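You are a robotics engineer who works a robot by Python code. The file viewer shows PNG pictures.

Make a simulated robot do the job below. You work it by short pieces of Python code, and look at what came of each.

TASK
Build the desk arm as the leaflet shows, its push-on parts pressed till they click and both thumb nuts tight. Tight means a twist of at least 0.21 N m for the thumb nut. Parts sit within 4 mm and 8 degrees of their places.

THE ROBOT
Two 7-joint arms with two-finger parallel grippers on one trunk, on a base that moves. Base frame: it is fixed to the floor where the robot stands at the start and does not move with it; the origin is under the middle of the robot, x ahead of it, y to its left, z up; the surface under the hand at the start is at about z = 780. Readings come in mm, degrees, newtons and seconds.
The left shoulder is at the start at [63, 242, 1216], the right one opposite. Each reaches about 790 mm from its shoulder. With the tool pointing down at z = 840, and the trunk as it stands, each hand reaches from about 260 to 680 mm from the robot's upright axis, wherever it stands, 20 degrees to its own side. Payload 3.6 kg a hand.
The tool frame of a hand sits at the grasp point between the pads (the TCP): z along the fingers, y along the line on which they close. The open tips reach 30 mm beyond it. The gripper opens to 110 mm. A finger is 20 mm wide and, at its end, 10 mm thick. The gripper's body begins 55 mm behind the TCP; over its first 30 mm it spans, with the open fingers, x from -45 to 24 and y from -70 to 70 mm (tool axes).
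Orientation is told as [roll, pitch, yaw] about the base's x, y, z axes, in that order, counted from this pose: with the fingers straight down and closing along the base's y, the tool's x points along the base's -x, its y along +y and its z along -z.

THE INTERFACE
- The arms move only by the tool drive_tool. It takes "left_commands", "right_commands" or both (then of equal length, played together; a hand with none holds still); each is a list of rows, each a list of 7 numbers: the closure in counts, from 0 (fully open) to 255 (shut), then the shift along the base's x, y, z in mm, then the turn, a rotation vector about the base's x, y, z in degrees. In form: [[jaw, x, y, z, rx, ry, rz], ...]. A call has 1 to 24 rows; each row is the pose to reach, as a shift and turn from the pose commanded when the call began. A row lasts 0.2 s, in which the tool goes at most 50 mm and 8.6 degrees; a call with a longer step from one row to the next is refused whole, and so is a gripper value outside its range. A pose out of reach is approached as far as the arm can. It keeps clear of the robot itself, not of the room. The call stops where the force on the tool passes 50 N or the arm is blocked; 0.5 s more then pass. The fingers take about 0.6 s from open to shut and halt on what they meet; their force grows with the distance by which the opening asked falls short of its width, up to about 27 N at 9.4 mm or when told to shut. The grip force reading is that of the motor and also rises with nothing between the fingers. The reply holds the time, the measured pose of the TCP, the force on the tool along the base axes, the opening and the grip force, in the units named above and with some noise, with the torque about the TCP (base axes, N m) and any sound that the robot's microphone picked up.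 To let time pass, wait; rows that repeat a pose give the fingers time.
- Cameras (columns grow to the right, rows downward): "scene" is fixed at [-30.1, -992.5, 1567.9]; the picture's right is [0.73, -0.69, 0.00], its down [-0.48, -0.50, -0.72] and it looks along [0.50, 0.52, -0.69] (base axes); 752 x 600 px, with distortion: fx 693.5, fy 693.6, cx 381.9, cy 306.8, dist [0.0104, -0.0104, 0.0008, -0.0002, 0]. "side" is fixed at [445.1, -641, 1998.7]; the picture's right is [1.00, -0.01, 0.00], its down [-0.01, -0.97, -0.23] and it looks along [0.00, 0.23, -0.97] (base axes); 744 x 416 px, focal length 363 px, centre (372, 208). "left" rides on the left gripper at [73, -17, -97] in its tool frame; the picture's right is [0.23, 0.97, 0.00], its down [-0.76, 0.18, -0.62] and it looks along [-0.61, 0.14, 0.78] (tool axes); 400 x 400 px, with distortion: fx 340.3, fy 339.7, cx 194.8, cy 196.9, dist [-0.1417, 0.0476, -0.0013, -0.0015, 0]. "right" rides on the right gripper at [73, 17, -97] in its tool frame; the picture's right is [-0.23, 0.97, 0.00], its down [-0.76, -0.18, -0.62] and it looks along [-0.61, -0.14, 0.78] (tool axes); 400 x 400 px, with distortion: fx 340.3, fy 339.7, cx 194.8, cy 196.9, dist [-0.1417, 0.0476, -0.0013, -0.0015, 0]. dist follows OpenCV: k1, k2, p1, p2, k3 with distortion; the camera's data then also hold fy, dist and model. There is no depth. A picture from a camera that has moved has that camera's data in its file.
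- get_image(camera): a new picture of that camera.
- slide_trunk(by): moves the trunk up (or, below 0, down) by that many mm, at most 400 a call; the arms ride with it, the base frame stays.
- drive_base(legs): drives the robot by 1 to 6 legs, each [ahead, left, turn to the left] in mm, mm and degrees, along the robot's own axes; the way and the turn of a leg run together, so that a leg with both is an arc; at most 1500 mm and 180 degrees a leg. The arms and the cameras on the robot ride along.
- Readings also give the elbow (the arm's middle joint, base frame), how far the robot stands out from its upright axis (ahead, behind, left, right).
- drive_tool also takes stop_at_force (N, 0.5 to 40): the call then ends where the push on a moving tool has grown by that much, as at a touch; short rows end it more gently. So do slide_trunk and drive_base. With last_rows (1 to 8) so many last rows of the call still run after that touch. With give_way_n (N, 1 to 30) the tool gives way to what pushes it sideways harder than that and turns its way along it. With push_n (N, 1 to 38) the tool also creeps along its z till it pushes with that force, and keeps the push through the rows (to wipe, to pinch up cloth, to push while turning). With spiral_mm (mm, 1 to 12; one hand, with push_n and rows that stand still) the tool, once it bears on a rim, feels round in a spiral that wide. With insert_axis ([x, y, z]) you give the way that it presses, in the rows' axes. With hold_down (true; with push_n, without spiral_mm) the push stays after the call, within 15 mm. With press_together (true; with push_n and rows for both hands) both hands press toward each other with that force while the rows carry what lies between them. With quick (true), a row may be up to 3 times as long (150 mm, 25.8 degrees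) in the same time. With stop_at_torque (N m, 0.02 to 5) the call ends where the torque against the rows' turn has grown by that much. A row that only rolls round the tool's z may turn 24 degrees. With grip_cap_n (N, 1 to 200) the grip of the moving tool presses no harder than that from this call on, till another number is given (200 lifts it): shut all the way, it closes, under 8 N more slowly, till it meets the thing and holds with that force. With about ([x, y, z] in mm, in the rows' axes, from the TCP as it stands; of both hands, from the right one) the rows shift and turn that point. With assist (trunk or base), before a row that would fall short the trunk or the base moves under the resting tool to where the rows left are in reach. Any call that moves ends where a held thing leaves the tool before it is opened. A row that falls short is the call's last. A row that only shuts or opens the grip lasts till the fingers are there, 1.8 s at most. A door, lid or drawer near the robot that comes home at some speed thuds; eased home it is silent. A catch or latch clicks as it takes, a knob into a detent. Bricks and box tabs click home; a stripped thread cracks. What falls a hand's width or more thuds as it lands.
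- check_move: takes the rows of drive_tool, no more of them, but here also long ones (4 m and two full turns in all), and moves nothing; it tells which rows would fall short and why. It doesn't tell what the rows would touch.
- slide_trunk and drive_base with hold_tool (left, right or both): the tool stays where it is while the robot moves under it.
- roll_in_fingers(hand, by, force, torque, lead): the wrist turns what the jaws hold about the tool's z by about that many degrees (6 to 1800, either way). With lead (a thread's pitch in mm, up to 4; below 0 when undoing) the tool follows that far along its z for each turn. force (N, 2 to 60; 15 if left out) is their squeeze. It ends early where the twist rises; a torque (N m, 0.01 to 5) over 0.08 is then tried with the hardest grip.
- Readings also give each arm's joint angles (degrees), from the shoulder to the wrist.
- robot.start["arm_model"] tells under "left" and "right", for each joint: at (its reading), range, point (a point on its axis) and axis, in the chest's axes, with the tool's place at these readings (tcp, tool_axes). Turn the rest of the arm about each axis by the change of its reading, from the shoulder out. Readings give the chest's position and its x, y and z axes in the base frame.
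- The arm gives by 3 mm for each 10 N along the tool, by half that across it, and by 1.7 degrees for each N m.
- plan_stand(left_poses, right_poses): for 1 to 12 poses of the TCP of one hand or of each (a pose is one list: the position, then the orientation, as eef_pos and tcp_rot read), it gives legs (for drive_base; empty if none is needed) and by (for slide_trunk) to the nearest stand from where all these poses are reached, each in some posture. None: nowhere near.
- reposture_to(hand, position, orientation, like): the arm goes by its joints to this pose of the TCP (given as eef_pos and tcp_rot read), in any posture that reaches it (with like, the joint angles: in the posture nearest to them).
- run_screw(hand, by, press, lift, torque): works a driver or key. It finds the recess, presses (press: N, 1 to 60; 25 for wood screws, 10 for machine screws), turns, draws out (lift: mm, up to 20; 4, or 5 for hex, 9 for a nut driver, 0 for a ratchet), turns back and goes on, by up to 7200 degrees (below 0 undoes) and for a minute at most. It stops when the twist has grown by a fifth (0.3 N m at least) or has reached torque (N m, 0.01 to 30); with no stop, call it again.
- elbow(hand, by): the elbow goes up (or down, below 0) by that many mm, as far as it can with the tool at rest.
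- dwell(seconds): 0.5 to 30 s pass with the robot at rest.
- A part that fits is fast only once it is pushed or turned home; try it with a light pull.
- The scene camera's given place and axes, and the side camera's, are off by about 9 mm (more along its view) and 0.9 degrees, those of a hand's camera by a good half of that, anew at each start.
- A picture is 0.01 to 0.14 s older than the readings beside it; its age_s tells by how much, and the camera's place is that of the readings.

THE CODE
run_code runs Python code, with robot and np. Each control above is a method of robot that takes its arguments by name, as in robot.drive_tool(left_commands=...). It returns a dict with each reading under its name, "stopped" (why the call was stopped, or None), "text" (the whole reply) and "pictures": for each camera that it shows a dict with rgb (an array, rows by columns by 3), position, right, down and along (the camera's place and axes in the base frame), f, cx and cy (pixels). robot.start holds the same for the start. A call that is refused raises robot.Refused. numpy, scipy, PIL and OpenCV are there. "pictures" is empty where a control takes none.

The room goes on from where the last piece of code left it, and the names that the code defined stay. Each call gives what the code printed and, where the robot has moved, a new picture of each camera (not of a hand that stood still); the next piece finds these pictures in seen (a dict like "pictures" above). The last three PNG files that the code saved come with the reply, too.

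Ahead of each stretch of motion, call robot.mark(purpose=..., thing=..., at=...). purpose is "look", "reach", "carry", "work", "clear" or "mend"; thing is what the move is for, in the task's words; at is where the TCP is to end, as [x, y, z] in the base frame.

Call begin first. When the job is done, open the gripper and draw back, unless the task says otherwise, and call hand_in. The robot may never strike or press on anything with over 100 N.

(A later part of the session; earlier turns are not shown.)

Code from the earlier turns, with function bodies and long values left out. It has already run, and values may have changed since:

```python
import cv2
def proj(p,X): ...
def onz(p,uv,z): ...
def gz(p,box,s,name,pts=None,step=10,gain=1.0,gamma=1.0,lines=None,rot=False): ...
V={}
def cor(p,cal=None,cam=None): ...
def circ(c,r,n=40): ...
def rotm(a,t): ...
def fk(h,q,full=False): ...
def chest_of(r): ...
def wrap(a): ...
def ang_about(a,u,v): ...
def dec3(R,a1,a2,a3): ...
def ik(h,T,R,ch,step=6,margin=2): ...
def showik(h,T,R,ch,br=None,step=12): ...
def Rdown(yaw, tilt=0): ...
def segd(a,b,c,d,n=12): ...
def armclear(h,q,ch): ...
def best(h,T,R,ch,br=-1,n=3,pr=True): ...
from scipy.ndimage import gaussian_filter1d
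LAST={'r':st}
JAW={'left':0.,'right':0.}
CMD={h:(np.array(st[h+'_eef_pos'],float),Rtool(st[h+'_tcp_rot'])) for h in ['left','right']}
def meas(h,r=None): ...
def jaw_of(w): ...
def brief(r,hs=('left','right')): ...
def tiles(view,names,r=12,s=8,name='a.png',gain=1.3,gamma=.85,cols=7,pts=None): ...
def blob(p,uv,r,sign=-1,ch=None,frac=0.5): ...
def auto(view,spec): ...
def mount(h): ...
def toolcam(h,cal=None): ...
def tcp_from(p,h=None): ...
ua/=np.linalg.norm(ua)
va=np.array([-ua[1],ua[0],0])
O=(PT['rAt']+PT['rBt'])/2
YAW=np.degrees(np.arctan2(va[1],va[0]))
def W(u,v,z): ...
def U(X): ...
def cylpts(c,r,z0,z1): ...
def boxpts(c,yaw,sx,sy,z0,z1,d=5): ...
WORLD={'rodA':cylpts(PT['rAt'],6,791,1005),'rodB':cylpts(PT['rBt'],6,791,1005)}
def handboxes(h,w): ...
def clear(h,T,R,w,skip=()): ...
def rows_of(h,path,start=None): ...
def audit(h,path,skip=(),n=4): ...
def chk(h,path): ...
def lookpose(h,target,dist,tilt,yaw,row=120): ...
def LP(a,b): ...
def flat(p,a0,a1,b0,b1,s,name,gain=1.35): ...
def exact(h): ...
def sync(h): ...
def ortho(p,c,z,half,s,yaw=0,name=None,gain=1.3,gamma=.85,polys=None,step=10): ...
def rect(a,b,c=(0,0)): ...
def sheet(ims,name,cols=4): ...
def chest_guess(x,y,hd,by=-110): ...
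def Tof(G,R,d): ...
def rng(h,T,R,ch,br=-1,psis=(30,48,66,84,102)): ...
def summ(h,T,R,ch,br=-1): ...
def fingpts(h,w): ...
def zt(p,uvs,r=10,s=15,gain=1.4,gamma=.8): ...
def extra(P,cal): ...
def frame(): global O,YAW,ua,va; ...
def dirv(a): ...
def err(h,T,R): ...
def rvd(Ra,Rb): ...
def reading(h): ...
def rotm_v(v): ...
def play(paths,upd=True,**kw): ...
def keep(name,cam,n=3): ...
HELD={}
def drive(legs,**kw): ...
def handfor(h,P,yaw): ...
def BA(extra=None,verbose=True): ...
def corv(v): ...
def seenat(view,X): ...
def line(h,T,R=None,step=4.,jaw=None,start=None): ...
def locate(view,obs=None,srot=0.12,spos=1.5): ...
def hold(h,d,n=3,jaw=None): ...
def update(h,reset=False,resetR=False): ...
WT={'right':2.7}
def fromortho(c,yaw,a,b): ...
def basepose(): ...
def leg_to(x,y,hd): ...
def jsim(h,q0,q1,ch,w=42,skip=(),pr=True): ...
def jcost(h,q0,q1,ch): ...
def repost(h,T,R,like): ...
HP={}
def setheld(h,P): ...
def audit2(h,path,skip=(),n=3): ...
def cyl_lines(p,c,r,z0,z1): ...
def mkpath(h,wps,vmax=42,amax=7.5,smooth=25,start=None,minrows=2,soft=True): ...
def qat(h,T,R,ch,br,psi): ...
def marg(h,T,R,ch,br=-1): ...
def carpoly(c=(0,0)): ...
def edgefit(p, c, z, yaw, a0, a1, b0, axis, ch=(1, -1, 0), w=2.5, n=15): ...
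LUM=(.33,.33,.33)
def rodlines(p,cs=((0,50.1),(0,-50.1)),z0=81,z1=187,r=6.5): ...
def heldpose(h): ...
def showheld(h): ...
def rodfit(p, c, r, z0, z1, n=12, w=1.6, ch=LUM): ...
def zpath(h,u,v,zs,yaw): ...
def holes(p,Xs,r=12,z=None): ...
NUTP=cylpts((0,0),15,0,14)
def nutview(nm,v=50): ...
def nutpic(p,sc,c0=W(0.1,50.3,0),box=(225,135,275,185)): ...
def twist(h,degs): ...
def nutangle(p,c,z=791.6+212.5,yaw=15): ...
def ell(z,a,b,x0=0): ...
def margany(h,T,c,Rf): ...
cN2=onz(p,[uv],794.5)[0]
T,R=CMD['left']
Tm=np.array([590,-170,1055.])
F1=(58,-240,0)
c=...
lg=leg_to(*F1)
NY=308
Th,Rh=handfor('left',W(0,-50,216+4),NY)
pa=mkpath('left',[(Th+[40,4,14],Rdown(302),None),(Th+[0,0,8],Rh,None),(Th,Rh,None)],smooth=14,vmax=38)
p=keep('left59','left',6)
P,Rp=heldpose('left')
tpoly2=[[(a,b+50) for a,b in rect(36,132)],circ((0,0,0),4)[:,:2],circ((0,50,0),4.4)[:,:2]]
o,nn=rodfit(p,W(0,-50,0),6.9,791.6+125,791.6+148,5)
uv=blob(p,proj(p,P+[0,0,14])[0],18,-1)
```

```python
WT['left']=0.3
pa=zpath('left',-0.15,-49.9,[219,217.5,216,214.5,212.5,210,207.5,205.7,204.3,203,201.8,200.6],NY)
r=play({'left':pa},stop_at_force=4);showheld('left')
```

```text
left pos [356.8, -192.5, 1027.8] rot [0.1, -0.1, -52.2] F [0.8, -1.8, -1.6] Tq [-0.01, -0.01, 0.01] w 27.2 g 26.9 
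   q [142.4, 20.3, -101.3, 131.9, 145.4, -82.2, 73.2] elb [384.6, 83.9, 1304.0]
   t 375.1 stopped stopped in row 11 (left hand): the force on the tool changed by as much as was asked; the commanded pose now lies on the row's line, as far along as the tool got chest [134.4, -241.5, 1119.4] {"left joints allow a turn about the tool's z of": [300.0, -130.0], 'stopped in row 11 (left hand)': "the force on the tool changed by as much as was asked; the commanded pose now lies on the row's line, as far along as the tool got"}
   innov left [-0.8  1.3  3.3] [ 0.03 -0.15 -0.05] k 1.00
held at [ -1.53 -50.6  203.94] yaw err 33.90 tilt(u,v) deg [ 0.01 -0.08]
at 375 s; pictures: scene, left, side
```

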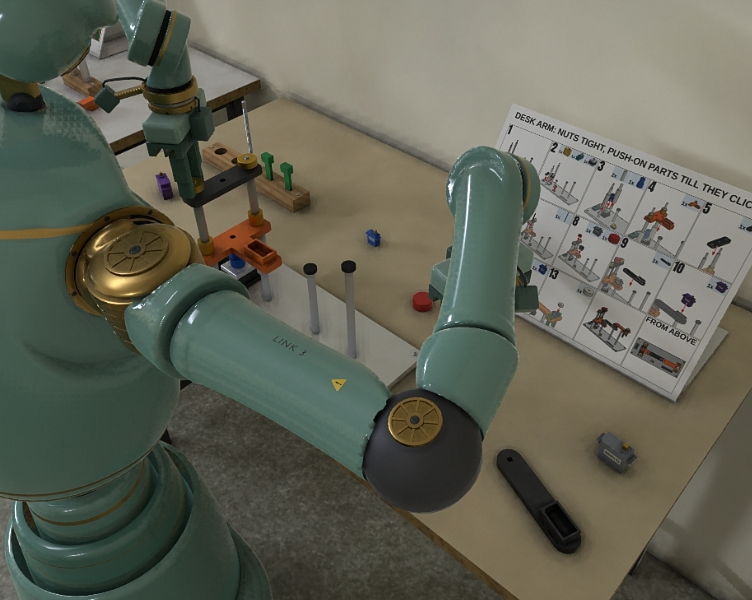

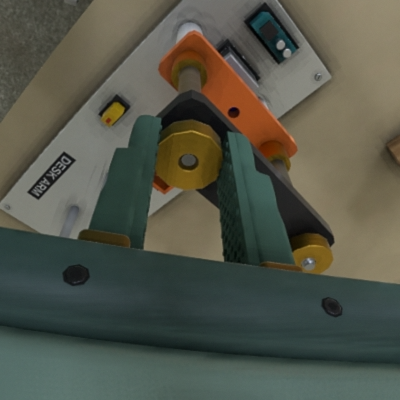

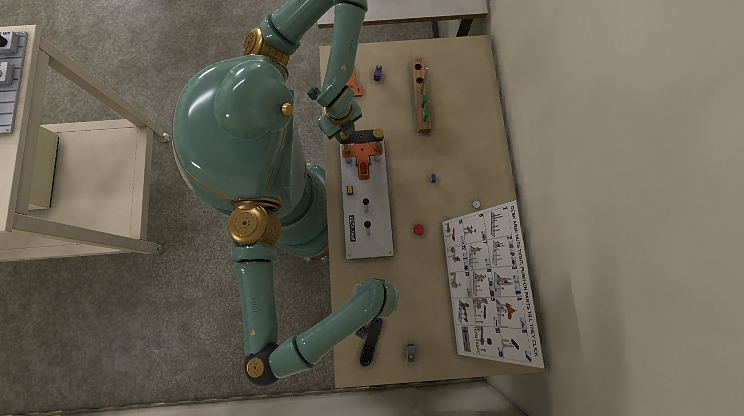

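```python
def tipin(nm):
    p=keep(nm,'left',4);T,R=CMD['left'];z=791.6+216
    return p
p=keep('left60','left',5);T,R=CMD['left']
uv=blob(p,proj(p,[T[0],T[1],791.6+216])[0]+[0,2],9,1,(-1,0,1.5));tip=onz(p,[uv],791.6+216)[0];print('tip',U(tip).round(2),(R.T@(tip-T)).round(2))
CA=np.r_[(tip[:2]+heldpose('left')[0][:2])/2,0];print(U(CA))
robot.mark(purpose='work',thing='second thumb nut',at=[float(x) for x in (T-[0,0,5.5]).round()])
off=np.r_[CA[:2]-T[:2],0];angs=[10,28,50,73,96,119,142,165,186,202,210]
rows=[[255,0,0,-0.5-0.73*a/210,0,0,-a] for a in angs]
try:
    r=robot.drive_tool(left_commands=rows,about=[float(x) for x in off],stop_at_torque=0.2);LAST['r']=r;brief(r,['left'])
    Rz=rotm([0,0,1],-np.radians(210));CMD['left']=(T+off-Rz@off+[0,0,-1.23],Rz@R);update('left',bool(r['stopped']))
except robot.Refused as e: print('refused',e)
```

```text
tip [ -0.47 -49.83 215.97] [-2.5   0.08 20.09]
[  -1.    -50.21 -791.63]
left pos [359.5, -196.2, 1027.9] rot [-0.2, 0.1, 97.5] F [-2.8, -0.5, 1.2] Tq [-0.02, -0.02, 0.02] w 27.2 g 26.5 
   q [105.3, 16.6, -69.7, 131.2, 153.7, -130.9, -97.9] elb [458.6, 63.4, 1139.7]
   t 377.7 stopped None chest [133.9, -241.3, 1119.4] {"left joints allow a turn about the tool's z of": [90.0, -340.0]}
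   innov left [ 1.3 -1.   1. ] [-0.07 -0.22 -0.28] k 0.67
at 378 s; pictures: scene, left, side
```

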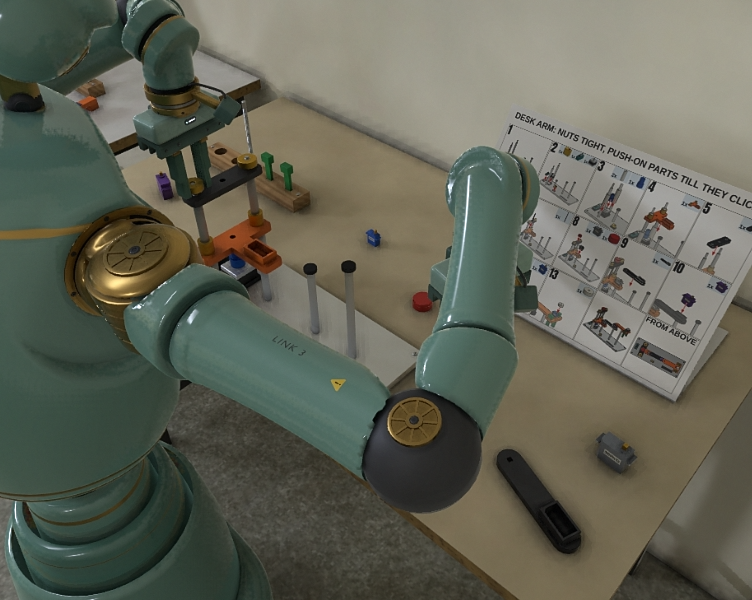

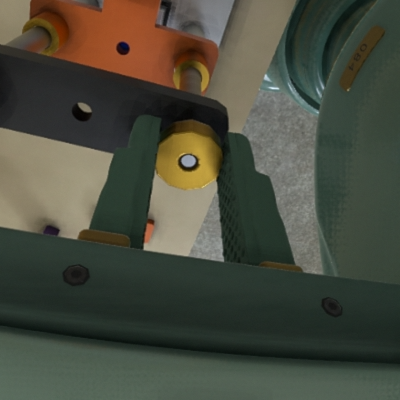

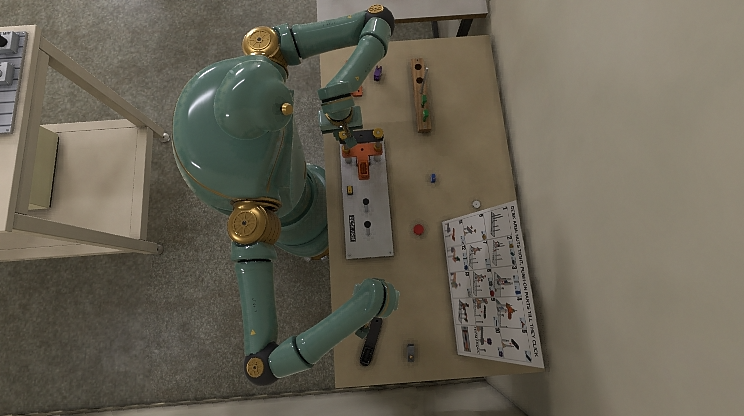

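```python
def nutstate(nm):
    p=keep(nm,'left',4);T,R=CMD['left'];z=791.6+216
    g=p['rgb'].astype(float);uv0=proj(p,T+(T[2]-z)*R[:,2])[0]
    c,ang,rad=nutangle(p,T,z-1,np.degrees(np.arctan2(R[1,0],R[0,0]))+90)
    yw=np.degrees(np.arctan2(R[1,0],R[0,0]))+90
    return ortho(p,T,z,20,12,yw,polys=[circ((0,0,0),3)[:,:2]],step=5,gain=1.3),c,ang,rad
im,c,ang,rad=nutstate('left61');print(c,ang,rad);ims=[im]
p=cor(V['left61']);T,R=CMD['left'];uv=blob(p,[188.5,162],9,1,(-1,0,1.5));tip=onz(p,[uv],791.6+216)[0];print('tip',U(tip).round(2),(R.T@(tip-T)).round(2))
def roll(h,dT,angs,jaw,**kw):
    T,R=CMD[h];A=angs[-1];rows=[[jaw,*(np.array(dT)*abs(a/A)),0,0,a] for a in angs]
    return rows
def sweep(A,vm=23.5):
    n=int(np.ceil((abs(A)+1.6*vm)/vm));v=np.ones(n);v[0]=.45;v[1]=.85;v[-1]=.35;v[-2]=.75;return np.cumsum(v)/v.sum()*A
def stroke(back,fwd,dT,tq=0.2,cap=16):
    T,R=CMD['left'];jo=jaw_of(41)
    rows=[[jo,0,0,0,0,0,0]]+roll('left',dT,sweep(back),jo)+[[255,*dT,0,0,back]]
    r=robot.drive_tool(left_commands=[[float(x) for x in w] for w in rows],grip_cap_n=cap);LAST['r']=r;JAW['left']=255
    CMD['left']=(T+dT,rotm([0,0,1],np.radians(back))@R);print(' grip',r['left_width'],r['left_grasp_force'],r['left_contact_force'],r['left_ft_torque'],U(np.array(r['left_eef_pos'])).round(1),r['left_tcp_rot'],r['stopped'],r.get('heard'))
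    if r['stopped']: return r
    T,R=CMD['left'];d=np.array([0,0,-1.25*fwd/360])
    r=robot.drive_tool(left_commands=[[float(x) for x in w] for w in roll('left',d,sweep(-fwd),255)],stop_at_torque=tq);LAST['r']=r
    CMD['left']=(T+d,rotm([0,0,1],-np.radians(fwd))@R);print(' turn',r['left_width'],r['left_contact_force'],r['left_ft_torque'],U(np.array(r['left_eef_pos'])).round(1),r['left_tcp_rot'],r['left_joint angles'],r['stopped'],r.get('heard'))
    if r['stopped']: update('left',True,True)
    return r
dT=np.r_[tip[:2]-T[:2],-0.3];print(dT)
r=stroke(210,240,dT);im,c,ang,rad=nutstate('left62');print(c,ang,rad);ims.append(im);sheet(ims,'a.png')
```

```text
[-2.31 -0.45] -3.5 13.93
tip [ -0.91 -49.43 215.97] [-2.53  0.08 19.51]
[-0.39  2.47 -0.3 ]
 grip 29.1 11.1 [0.2, -2.1, -0.4] [-0.05, 0.0, -0.04] [ -0.  -49.8 235.1] [-0.1, 0.1, -51.8] None None
 turn 28.6 [-0.8, 3.0, 3.6] [0.07, 0.03, 0.04] [ -0.3 -49.9 235. ] [-0.3, 0.2, 67.7] [106.3, 17.3, -70.0, 131.5, 153.4, -129.3, -129.0] None None
[-0.53 -0.14] -11.5 14.6
at 384 s; pictures: scene, left, side, a.png
```

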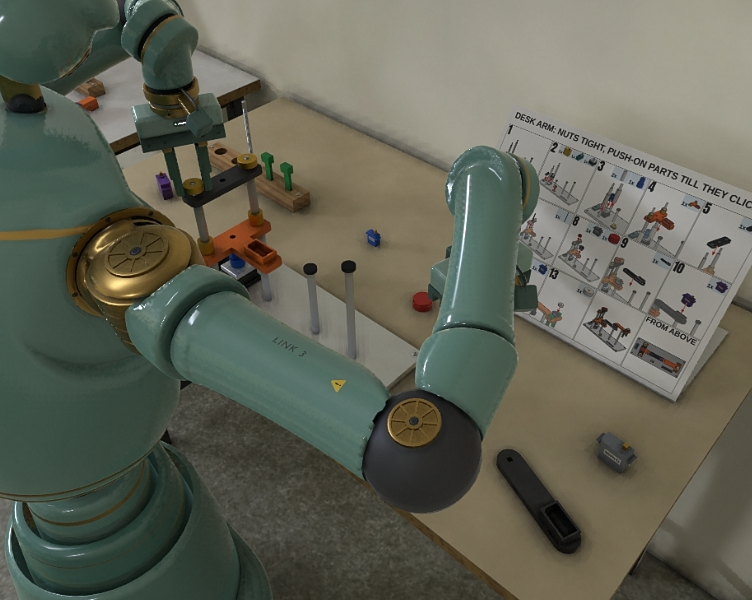

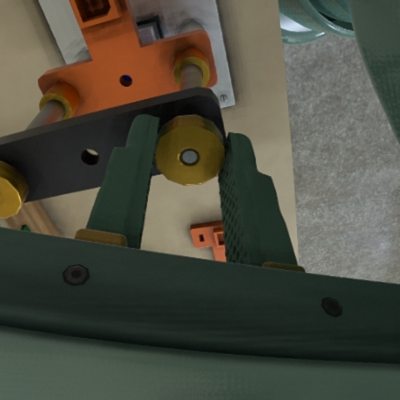

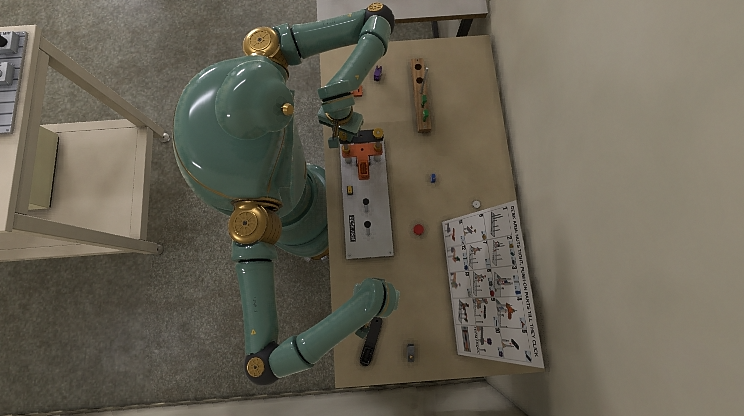

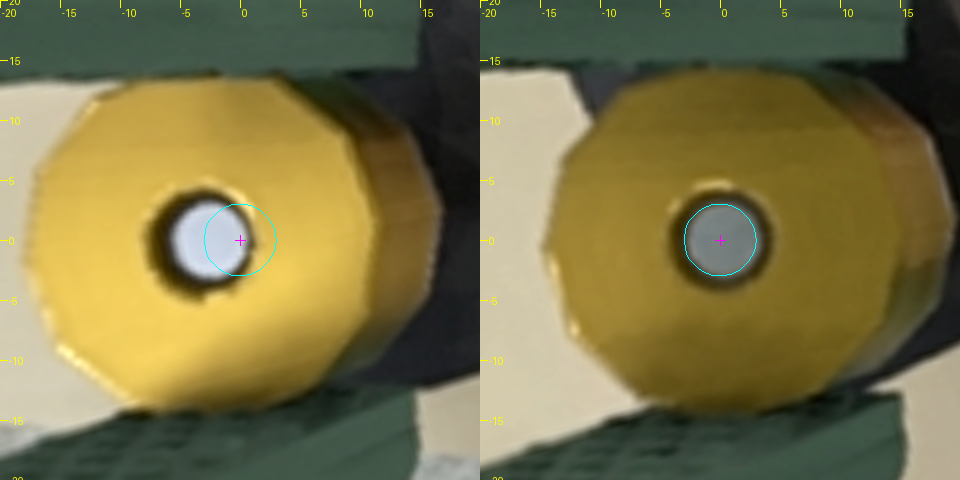

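```python
ims=[]
for i in range(4):
    r=stroke(240,240,np.array([0,0.15,0.7]) if i==0 else np.zeros(3));im,c,ang,rad=nutstate('left63_%d'%i);print(c,ang,rad);ims.append(im)
    if r['stopped']: break
sheet(ims,'a.png')
```

```text
grip 27.6 15.7 [-1.3, 0.3, 1.0] [0.02, -0.03, -0.01] [ -1.4 -50.4 235.5] [-0.1, 0.1, -52.2] None None
 turn 27.6 [1.9, -2.6, 4.0] [0.0, -0.03, 0.03] [  0.7 -49.6 234.5] [-0.4, 0.1, 67.6] [106.0, 17.3, -70.0, 131.8, 153.3, -129.6, -128.8] None None
[-0.57  0.04] -7.1 14.48
 grip 29.0 14.7 [0.8, 2.2, 0.1] [0.04, -0.05, 0.0] [ -1.  -50.1 233.8] [0.0, 0.2, -52.2] None None
 turn 27.4 [0.2, -1.1, 5.2] [0.03, 0.04, -0.02] [ -1.1 -49.9 234.1] [0.0, -0.2, 67.8] [105.9, 17.4, -70.3, 131.6, 153.3, -129.6, -128.8] None None
[0.46 0.03] 7.6 14.41
 grip 29.3 14.8 [-1.7, 0.1, 0.3] [0.02, -0.03, 0.01] [ -0.5 -49.8 232.7] [-0.1, 0.1, -52.1] None None
 turn 27.2 [-2.2, -4.6, 1.6] [-0.15, -0.09, 0.03] [  0.8 -49.6 233.7] [0.0, 0.3, 67.7] [105.3, 17.5, -70.1, 131.9, 152.7, -129.4, -129.0] None None
[-0.14  0.06] -6.9 14.41
 grip 29.4 14.7 [-0.7, 0.8, 2.1] [-0.02, -0.01, 0.02] [  0.2 -50.1 230.7] [0.1, -0.1, -51.8] None None
 turn 27.7 [0.8, -1.1, 5.5] [0.04, -0.01, 0.0] [  0.2 -49.1 231.8] [-0.2, 0.1, 67.6] [105.1, 17.4, -70.5, 131.8, 152.4, -129.5, -129.1] None None
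[0.84 0.2 ] 7.2 14.27
at 415 s; pictures: scene, left, side, a.png
```

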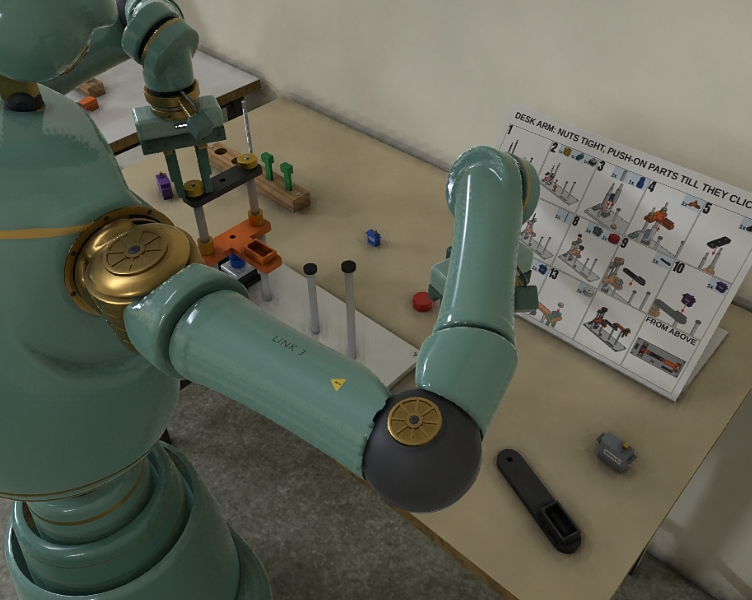

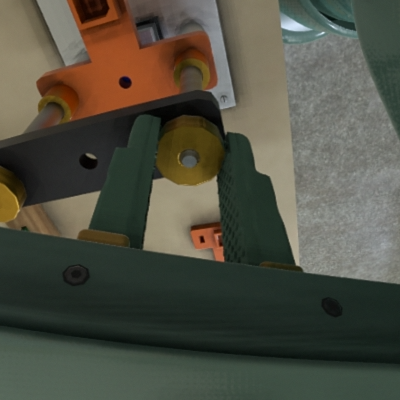

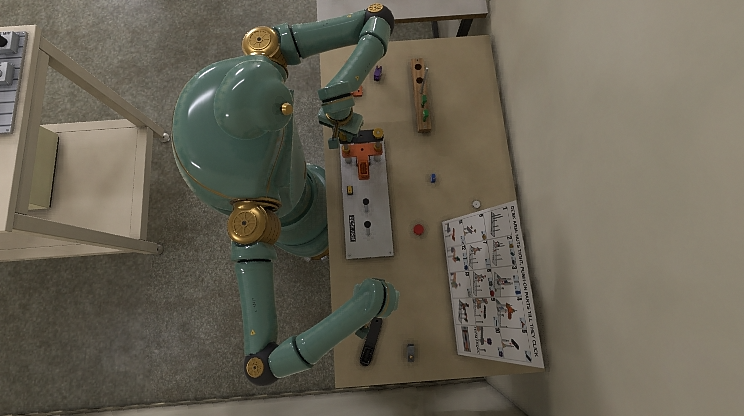

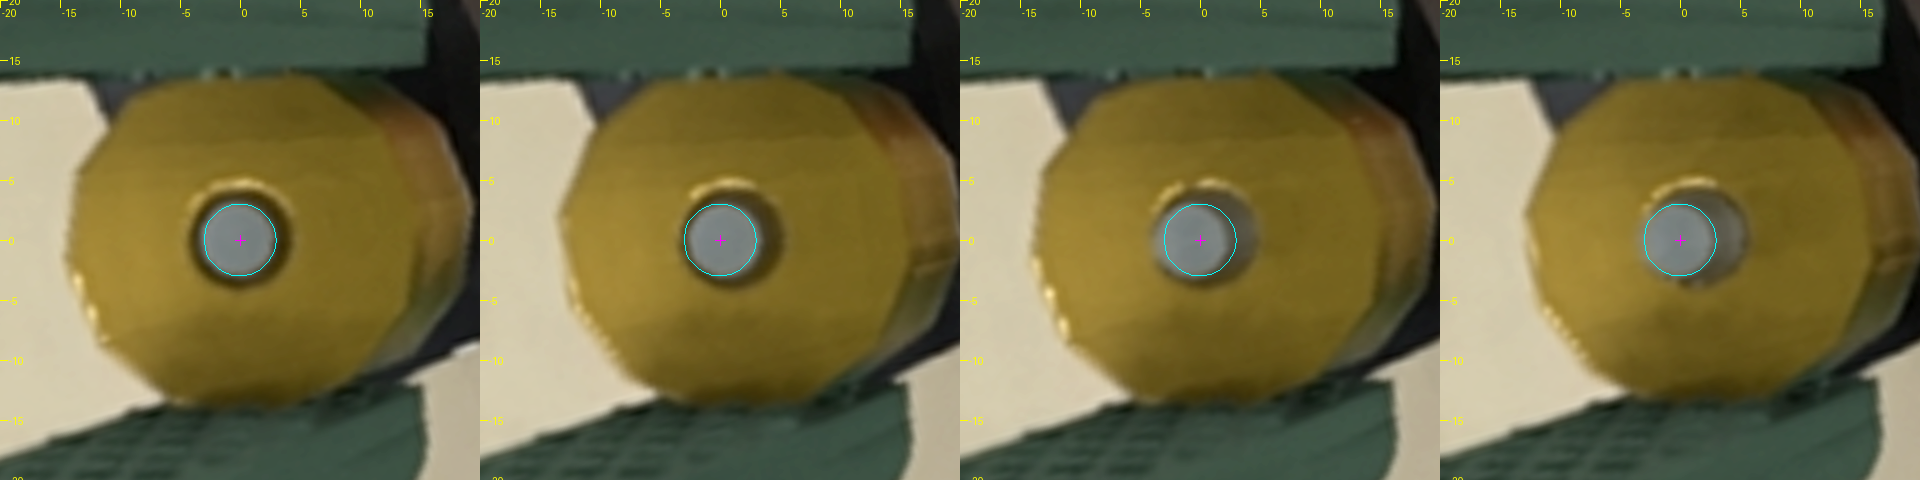

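```python
r=stroke(240,240,np.array([0,0,0.9]));im,c,ang,rad=nutstate('left64');print(c,ang,rad);im.save('a.png')
```

```text
grip 29.0 15.2 [2.1, -0.1, -0.3] [0.03, -0.05, 0.0] [ -0.3 -49.1 231.5] [0.0, 0.1, -52.0] None None
 turn 27.4 [-1.6, -1.0, -0.4] [-0.01, -0.01, -0.04] [  0.2 -49.3 231.6] [-0.2, 0.2, -162.0] [123.9, 20.8, -86.5, 131.7, 144.5, -102.9, -19.5] stopped in row 7 (left hand): the torque grew by the amount asked; the commanded pose is now the measured one None
   innov left [-0.  -0.6 -0.4] [  0.01  -0.24 130.24] k 1.00
[1.64 0.31] -6.6 14.23
at 422 s; pictures: scene, left, side, a.png
```

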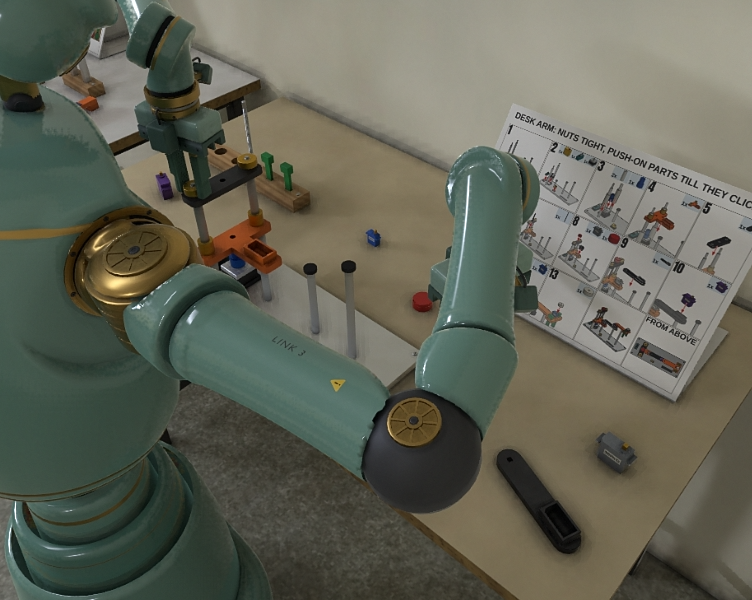

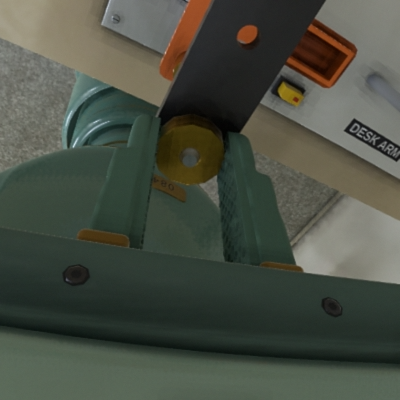

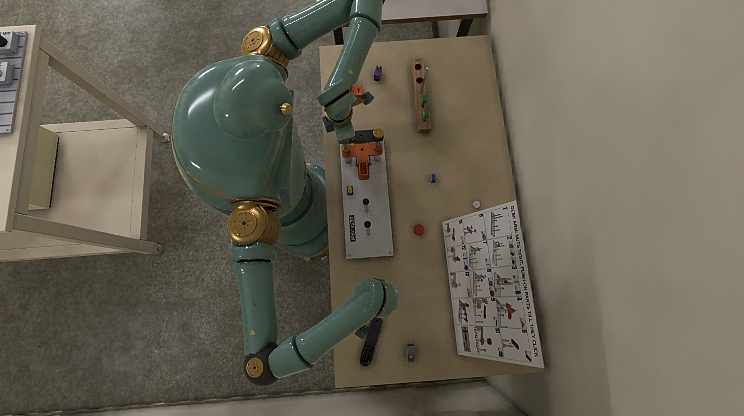

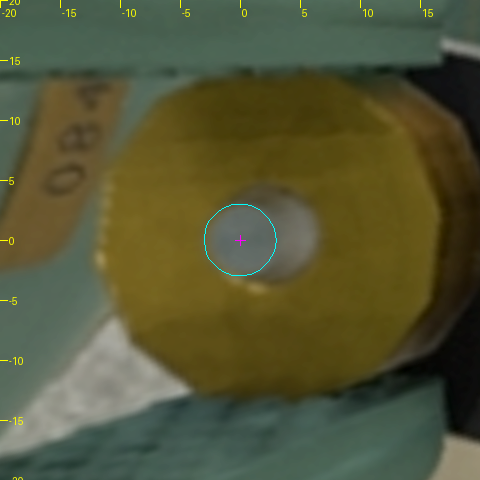

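```python
T,R=CMD['left']
r=play({'left':[(T,R,255)]*2+twist('left',np.cumsum([.5]*4+[1.0]*18))},upd=False,stop_at_torque=0.31,grip_cap_n=200)
im,c,ang,rad=nutstate('left65');print(c,ang,rad);im.save('a.png')
```

```text
left pos [359.3, -194.5, 1023.2] rot [-0.3, 0.2, -162.5] F [-2.0, 0.2, 1.8] Tq [0.06, -0.06, -0.05] w 27.4 g 25.7 
   q [123.9, 20.6, -86.4, 131.6, 144.5, -103.0, -19.8] elb [431.9, 82.5, 1229.7]
   t 423.3 stopped stopped in row 6 (left hand): the torque grew by the amount asked; the commanded pose is now the measured one chest [134.0, -241.5, 1119.0] {"left joints allow a turn about the tool's z of": [190.0, -240.0], 'stopped in row 6 (left hand)': 'the torque grew by the amount asked; the commanded pose is now the measured one'}
   innov left [ 0.1 -0.5 -0.2] [ 0.04 -0.03 19.51] k 1.00
[1.64 0.38] -6.8 14.19
at 423 s; pictures: scene, side, a.png
```

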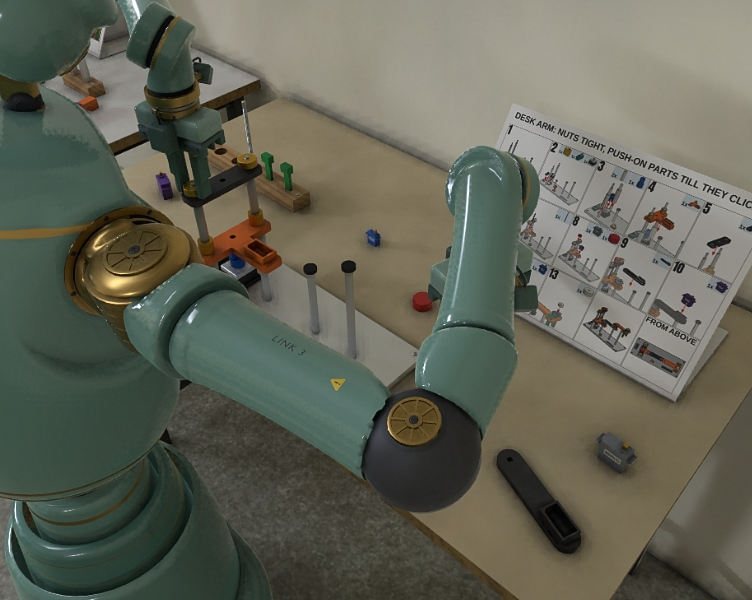

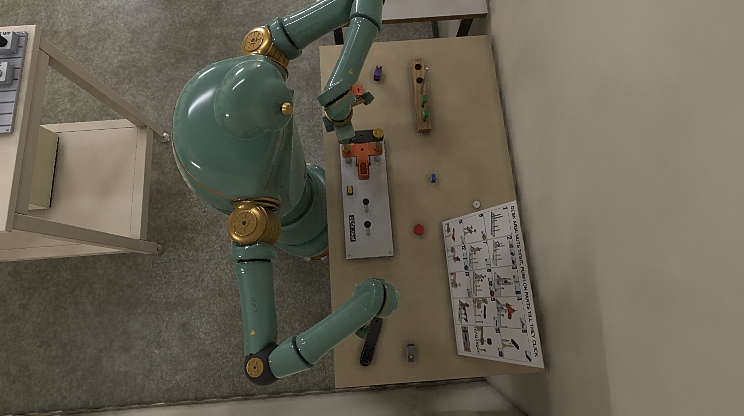

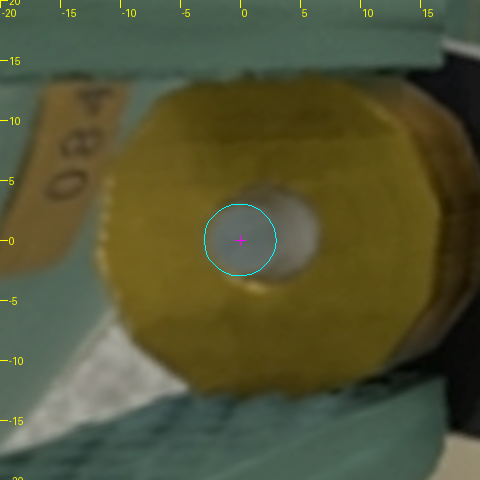

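```python
WORLD['nutA']=cylpts(W(0,-50,0),15,791.6+198,791.6+213);HELD.pop('left',None);HP.pop('left',None);WT['left']=0
bp,hd=basepose()
for by in(-100,-20,60):
    c=chest_guess(bp[0],bp[1],hd,by);print('by',by)
    for nm,T_ in(('pick',[617,55,968]),('lift',[617,55,1000]),('top',W(0,0,388)),('end',W(0,0,236))):
        print('  ',nm,summ('left',T_,Rdown(300),c))
sc=keep('scene66','scene',12);sd=keep('side66','side',8)
ims=[]
for k in V:
    p=cor(V[k]);X=np.array([[617.1,54.7,953.7],[617,54.5,808]]);uv=proj(p,X);d=(X-p['position'])@p['along']
    if k[:4] in('left','righ') and (d>0).all() and ((uv>0)&(uv<400)).all(1).any(): print(k,uv.round().tolist(),d.round())
gz(sc,(225,90,275,190),9,'a.png',gain=1.4)
```

```text
by -100
   pick psi48..108 54:m5/c149 54:m8/c149 66:m11/c149 66:m22/c149 78:m7/c149 78:m30/c149 90:m32/c148
   lift psi54..108 54:m5/c181 54:m8/c181 66:m10/c181 66:m21/c181 78:m11/c181 78:m25/c181 90:m27/c179
   top none
   end psi30..108 30:m5/c158 42:m13/c158 54:m17/c158 66:m20/c158 78:m19/c158 90:m16/c154
by -20
   pick psi48..108 54:m3/c149 54:m11/c149 66:m25/c149 78:m40/c149 90:m44/c149
   lift psi48..108 54:m3/c181 54:m11/c181 66:m3/c181 66:m25/c181 78:m36/c181 90:m39/c181
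   top psi54..90 54:m4/c288 66:m6/c288 78:m6/c285 90:m3/c275
   end psi24..108 30:m13/c158 42:m20/c158 54:m22/c158 66:m22/c158 78:m22/c158 90:m22/c158
by 60
   pick psi42..108 42:m3/c149 54:m15/c149 66:m29/c149 78:m44/c149 90:m53/c149
   lift psi42..108 42:m2/c181 54:m15/c181 66:m28/c181 78:m43/c181 90:m49/c181
   top psi30..108 30:m5/c308 42:m13/c308 54:m19/c308 66:m22/c308 78:m22/c308 90:m21/c304
   end psi24..108 30:m6/c158 42:m13/c158 54:m21/c158 66:m28/c158 78:m28/c158 90:m28/c158
left0 [[228.0, 152.0], [221.0, 106.0]] [444. 557.]
left1 [[236.0, 206.0], [225.0, 138.0]] [360. 473.]
left2 [[397.0, 180.0], [348.0, 118.0]] [338. 451.]
left4 [[183.0, 527.0], [186.0, 340.0]] [215. 328.]
left5 [[170.0, 682.0], [179.0, 397.0]] [175. 289.]
left6 [[163.0, 678.0], [174.0, 395.0]] [175. 289.]
left7 [[419.0, 223.0], [368.0, 151.0]] [348. 461.]
left13 [[239.0, 242.0], [226.0, 151.0]] [283. 396.]
left14 [[345.0, 509.0], [304.0, 336.0]] [233. 345.]
left15 [[376.0, 608.0], [315.0, 375.0]] [199. 312.]
left16 [[313.0, -433.0], [203.0, 7.0]] [ 94. 235.]
left20 [[441.0, -936.0], [203.0, 21.0]] [ 63. 204.]
left21 [[441.0, -936.0], [203.0, 21.0]] [ 63. 204.]
left25 [[367.0, -436.0], [192.0, 97.0]] [ 49. 189.]
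left26 [[366.0, -437.0], [191.0, 97.0]] [ 49. 189.]
left28 [[31262.0, -17345.0], [336.0, 163.0]] [ 23. 161.]
left29 [[31262.0, -17345.0], [336.0, 163.0]] [ 23. 161.]
left34 [[-42.0, 245.0], [44.0, 124.0]] [180. 293.]
left35 [[-47.0, 247.0], [39.0, 127.0]] [182. 295.]
left36 [[-90.0, 574.0], [21.0, 320.0]] [165. 277.]
left37 [[-310.0, 950.0], [1.0, 369.0]] [129. 243.]
right45 [[263.0, 477.0], [255.0, 399.0]] [588. 701.]
left50 [[287.0, 340.0], [267.0, 242.0]] [357. 469.]
left51 [[289.0, 341.0], [269.0, 243.0]] [355. 467.]
left53 [[-63.0, 286.0], [2.0, 188.0]] [288. 401.]
left54 [[-60.0, 287.0], [4.0, 190.0]] [290. 402.]
left55 [[-57.0, 289.0], [6.0, 192.0]] [291. 404.]
left62 [[6.0, 348.0], [45.0, 253.0]] [364. 477.]
left63_0 [[6.0, 348.0], [45.0, 253.0]] [364. 477.]
left63_1 [[5.0, 348.0], [45.0, 253.0]] [363. 476.]
left63_2 [[5.0, 349.0], [44.0, 254.0]] [363. 476.]
left63_3 [[5.0, 350.0], [44.0, 254.0]] [362. 475.]
at 423 s; pictures: a.png
```

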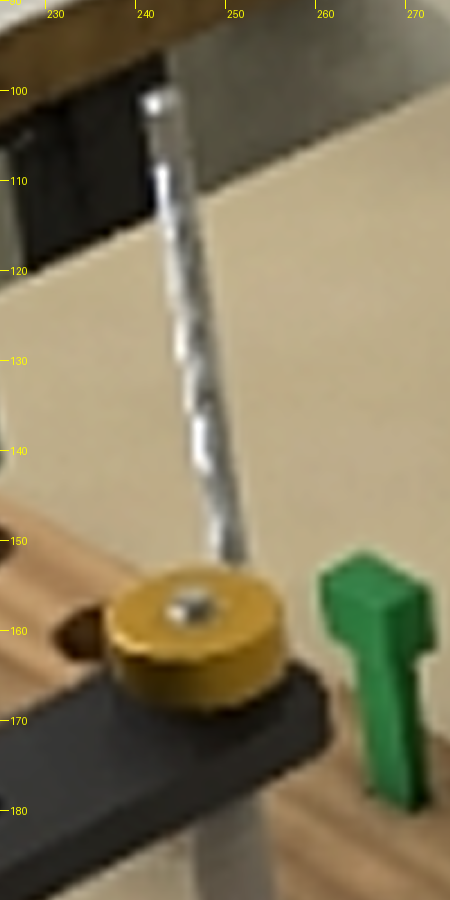

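```python
def axisfit(p,A,B,r,t0,t1,n=10,w=3):
    # silhouettes of a cylinder from A to B: returns points' lateral offsets along the normal of the sight plane
    A=np.array(A,float);B=np.array(B,float);g=cv2.GaussianBlur(p['rgb'].astype(np.float32),(0,0),.4);d=(B-A)/np.linalg.norm(B-A)
    nn=np.cross(d,A-p['position']);nn/=np.linalg.norm(nn);t=np.arange(-w,w+.01,.05);out=[]
    for s_ in np.linspace(t0,t1,n):
        e=[]
        for s in(1,-1):
            pr=0
            for dz in np.linspace(-2,2,5):
                uv=proj(p,A+(s_+dz)*d+np.outer(s*r+t,nn)).astype(np.float32);pr=pr+cv2.remap(g,uv[None,:,0],uv[None,:,1],cv2.INTER_CUBIC)[0]
            dd=np.linalg.norm(np.gradient(gaussian_filter1d(pr,2,axis=0),axis=0),axis=1);i=dd.argmax();m=(dd>=.6*dd[i])&(abs(t-t[i])<.8);e.append(s*r+(t[m]*dd[m]).sum()/max(dd[m].sum(),1e-9))
        out.append((s_,(e[0]+e[1])/2,(e[0]-e[1])/2))
    return np.array(out),nn
def axlines(p,A,B,r):
    A=np.array(A,float);B=np.array(B,float);nn=np.cross(B-A,A-p['position']);nn/=np.linalg.norm(nn)
    return [proj(p,[A+(B-A)*f+s*r*nn for f in np.linspace(0,1,8)]) for s in(1,-1)]
A_=[617.1,54.7,808.9];B_=[617.1,54.7,953.7];ims=[]
for k,box in(('left35',(0,100,70,200)),('left13',(200,135,270,260)),('left25',(160,0,260,130)),('left14',(280,310,350,400))):
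    p=cor(V[k]);ims.append(gz(p,box,5.5,None,lines=axlines(p,A_,B_,4)+[proj(p,circ(A_,4))],gain=1.3,step=20))
sheet(ims,'a.png',3)
```

```text
at 423 s; pictures: a.png
```

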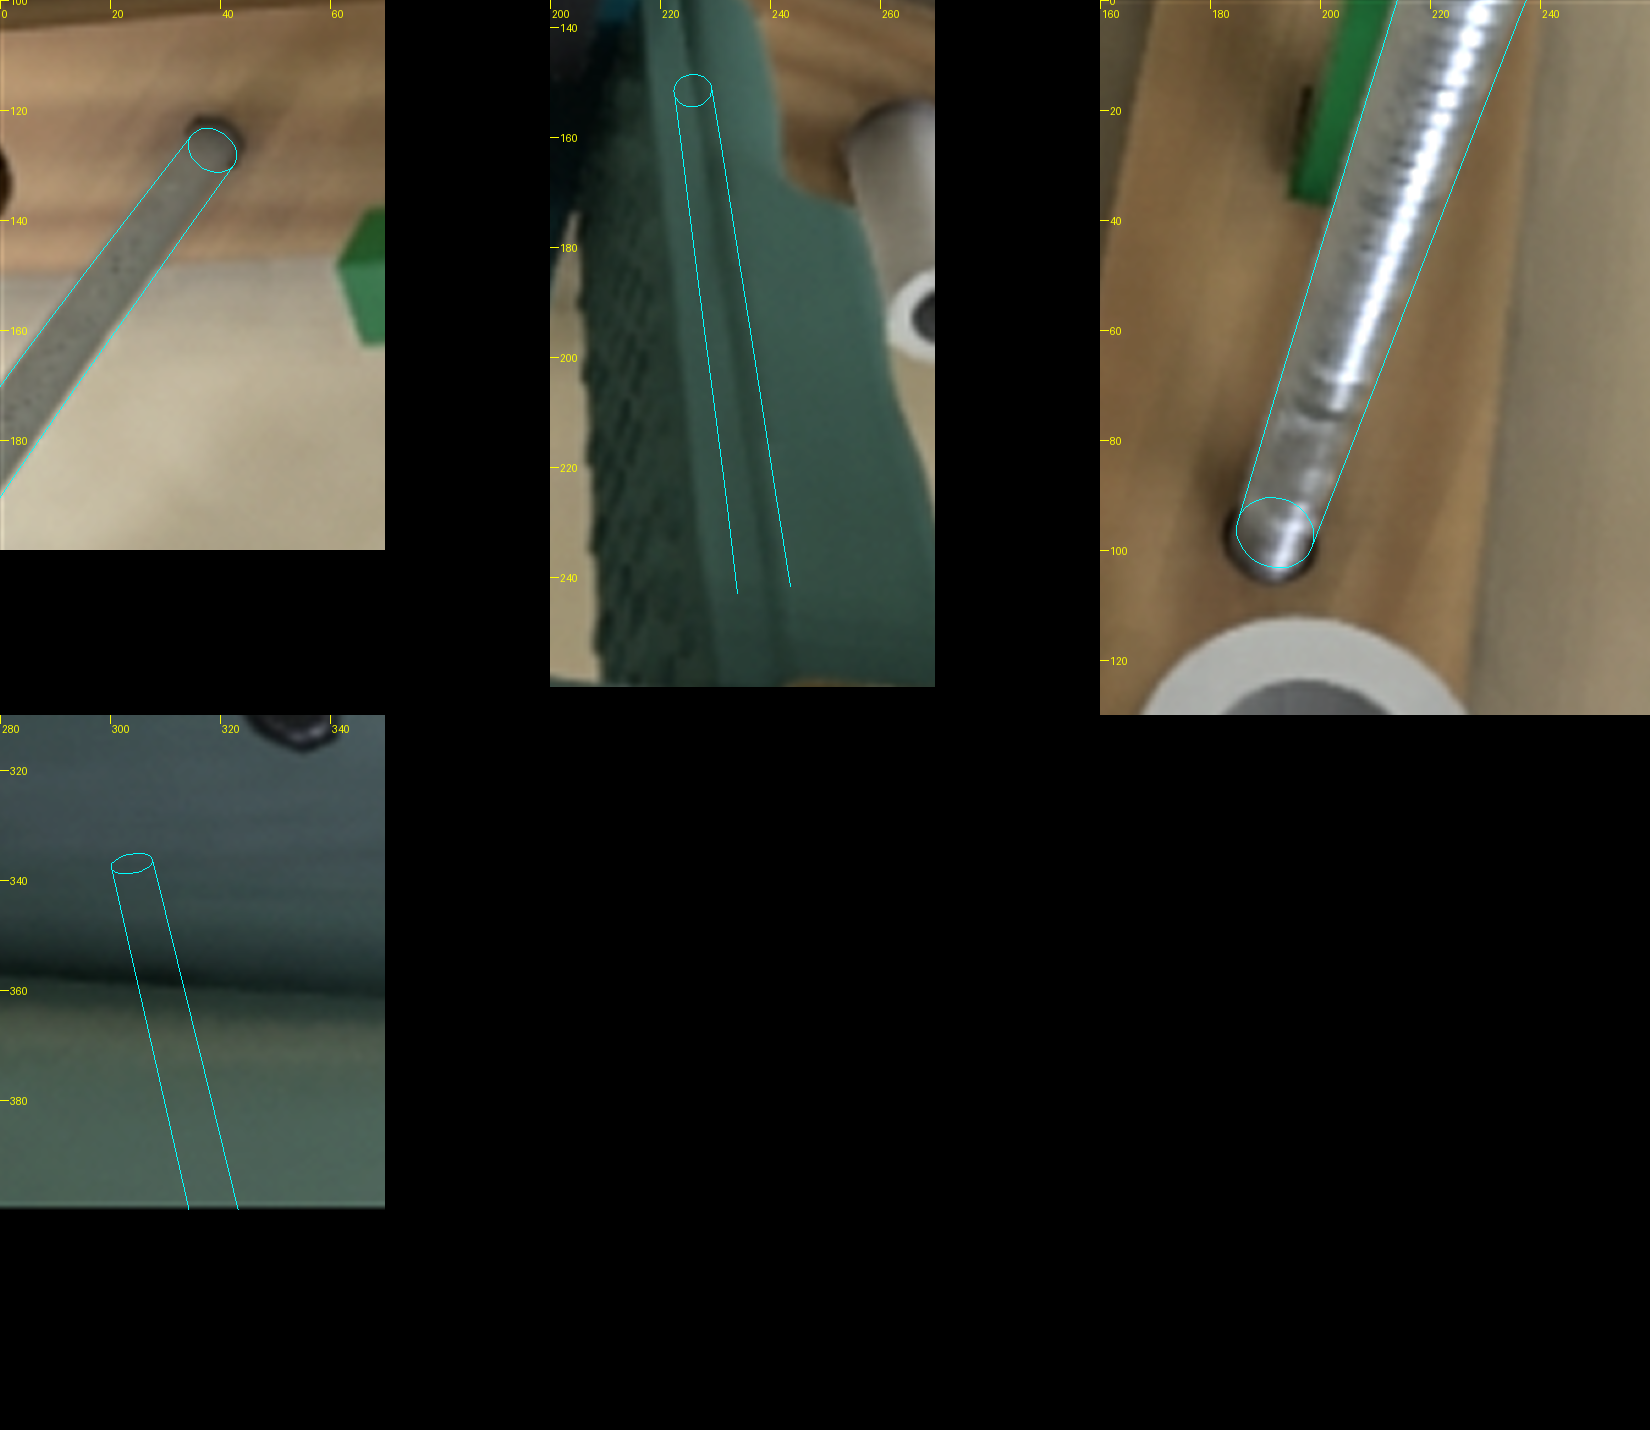

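```python
T,R=CMD['left'];Tl=np.array([617.1,54.7,968.7]);Rl=Rdown(300)
p1=[(T,R,jaw_of(43))];JAW['left']=jaw_of(43)
pB=mkpath('left',[(T+[0,2,34],Rdown(204),None),(np.array([430,-110,1062.]),Rdown(235),None),(Tl+[-18,-16,55],Rdown(292),26),(Tl+[0,0,22],Rl,24)],smooth=16,vmax=45,amax=8.4)
JAW['left']=255;audit('left',p1+pB,('rodA',),n=6);chk('left',p1+pB)
robot.mark(purpose='clear',thing='second thumb nut',at=[float(x) for x in pB[2][0].round()])
r=play({'left':p1+pB[:3]},upd=False)
robot.mark(purpose='reach',thing='lead screw',at=[float(x) for x in Tl.round()])
r=play({'left':pB[3:]});p=keep('left67','left',6)
a=ortho(p,B_,953.7,20,16,210,polys=[circ((0,0,0),4)[:,:2]],step=5);b=ortho(p,A_,808.9,20,16,210,polys=[circ((0,0,0),4)[:,:2]],step=5)
sheet([a,b],'a.png',2)
o,nn=axisfit(p,A_,B_,3.9,15,135,8,2);print(o.round(2).T,nn.round(2))
```

```text
left 18 rows; clearance [('top', (2.9, 'tip1', 0)), ('nutA', (6.2, 'tip1', 1)), ('lead', (10.7, 'tip-1', 17)), ('stA', (16.4, 'tip1', 1)), ('nutB', (35.8, 'tip1', 4)), ('rodB', (41.1, 'tip1', 4))]
check: every row is in reach
left pos [383.5, -164.4, 1060.9] rot [0.0, 0.1, -144.9] F [0.4, -0.8, 0.9] Tq [0.0, 0.02, 0.01] w 43.5 g 0.1 
   q [131.6, 28.6, -88.6, 128.8, 152.3, -104.1, -12.7] elb [404.2, 123.8, 1258.2]
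   t 424.8 stopped None chest [134.3, -241.8, 1118.9] {"left joints allow a turn about the tool's z of": [190.0, -220.0]}
left pos [616.8, 54.0, 992.0] rot [-0.1, 0.1, -60.1] F [0.3, -0.9, 0.5] Tq [0.01, 0.01, 0.01] w 23.9 g 0.1 
   q [124.4, 46.7, -110.7, 88.3, 137.9, -104.5, 11.0] elb [374.6, 210.9, 1193.1]
   t 428.5 stopped None chest [134.3, -241.5, 1118.9] {"left joints allow a turn about the tool's z of": [220.0, -180.0]}
   innov left [-0.6 -0.9  1.3] [ 0.02  0.08 -0.02] k 0.67
[[ 15.    32.14  49.29  66.43  83.57 100.71 117.86 135.  ]
 [  0.59   0.74   0.74   0.45   0.32   0.67   0.1    0.37]
 [  3.06   2.93   3.1    3.16   3.11   3.36   3.73   3.67]] [ 0.75  0.67 -0.  ]
at 428 s; pictures: scene, left, side, a.png
```

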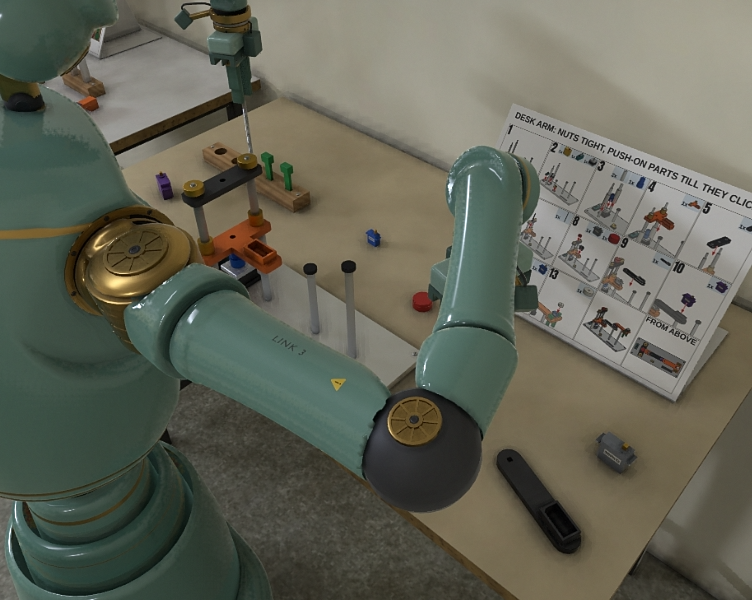

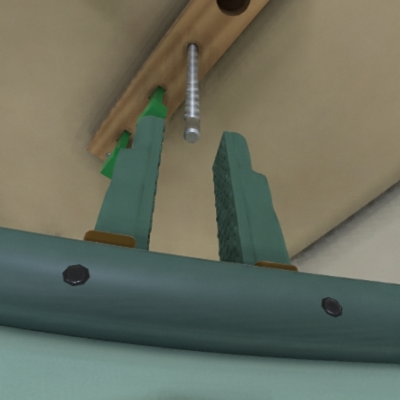

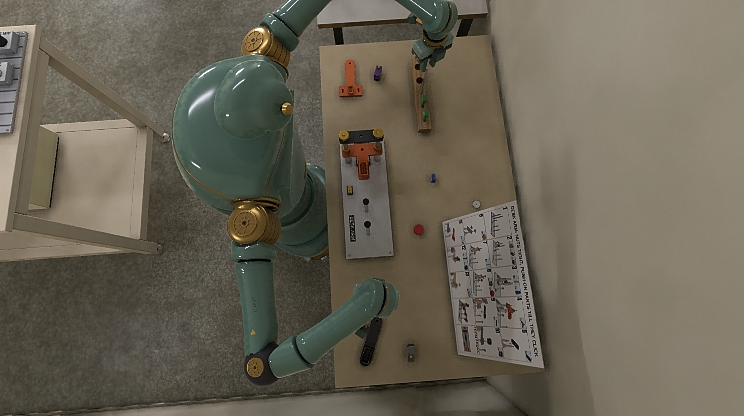

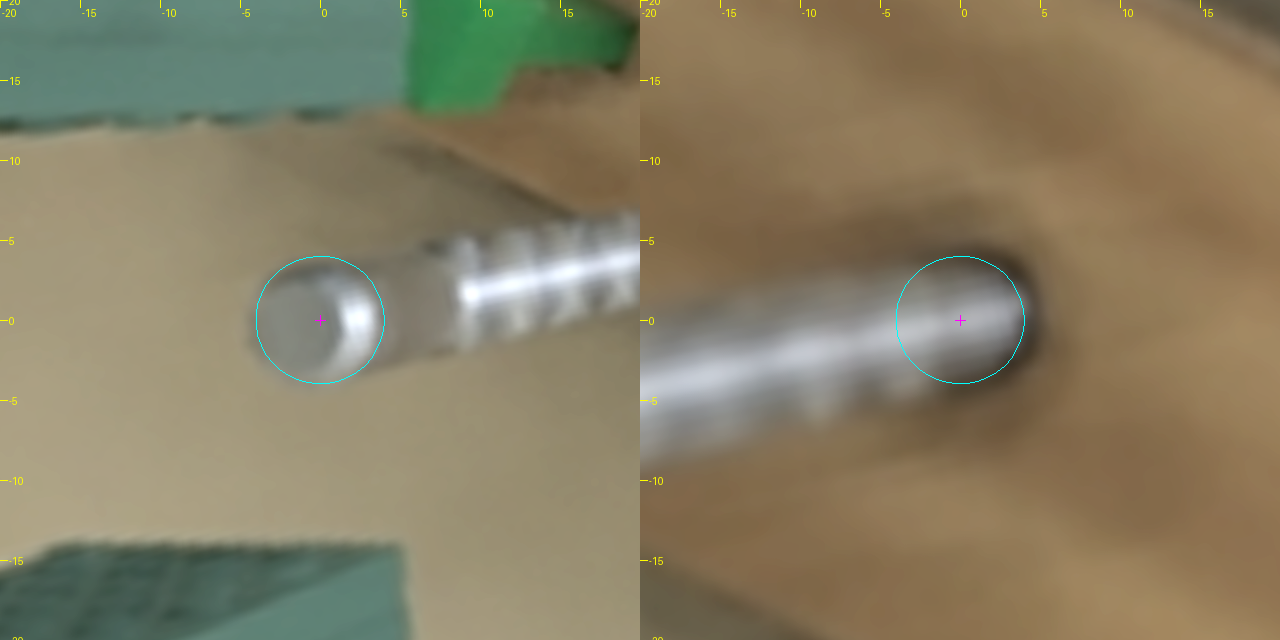

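```python
Tl=fromortho(B_,210,0.0,-0.4);Tl[2]=970.5
pa=mkpath('left',[(Tl,Rl,16)],vmax=14)
r=play({'left':pa+[(Tl,Rl,255)]});p=keep('left68','left',6);sc=keep('scene68','scene',10)
T,R=CMD['left']
a=ortho(p,T,956.2,20,16,210,polys=[circ((0,0,0),4)[:,:2]],step=5);b=ortho(p,T,808.9,20,16,210,polys=[circ((0,0,0),4)[:,:2]],step=5)
sheet([a,b],'a.png',2)
o,nn=axisfit(p,[*T[:2],808.9],[*T[:2],956],3.6,15,125,8,2);print(o.round(2).T,nn.round(2))
```

```text
left pos [616.9, 54.1, 971.3] rot [-0.2, 0.2, -59.6] F [-0.1, 0.0, 1.2] Tq [0.02, 0.0, -0.05] w 6.8 g 26.9 
   q [121.8, 47.2, -110.6, 88.7, 135.1, -102.0, 10.6] elb [375.6, 209.8, 1179.9]
   t 430.7 stopped None chest [134.2, -241.5, 1118.9] {"left joints allow a turn about the tool's z of": [220.0, -180.0]}
   innov left [-0.2 -0.7  0.3] [0.05 0.34 0.5 ] k 0.62
[[ 15.    30.71  46.43  62.14  77.86  93.57 109.29 125.  ]
 [  0.13   0.01   0.13   0.62   0.74   0.59   0.12   0.76]
 [  2.17   2.01   2.     2.6    2.66   2.53   2.02   2.78]] [ 0.75  0.66 -0.  ]
at 431 s; pictures: scene, left, side, a.png
```

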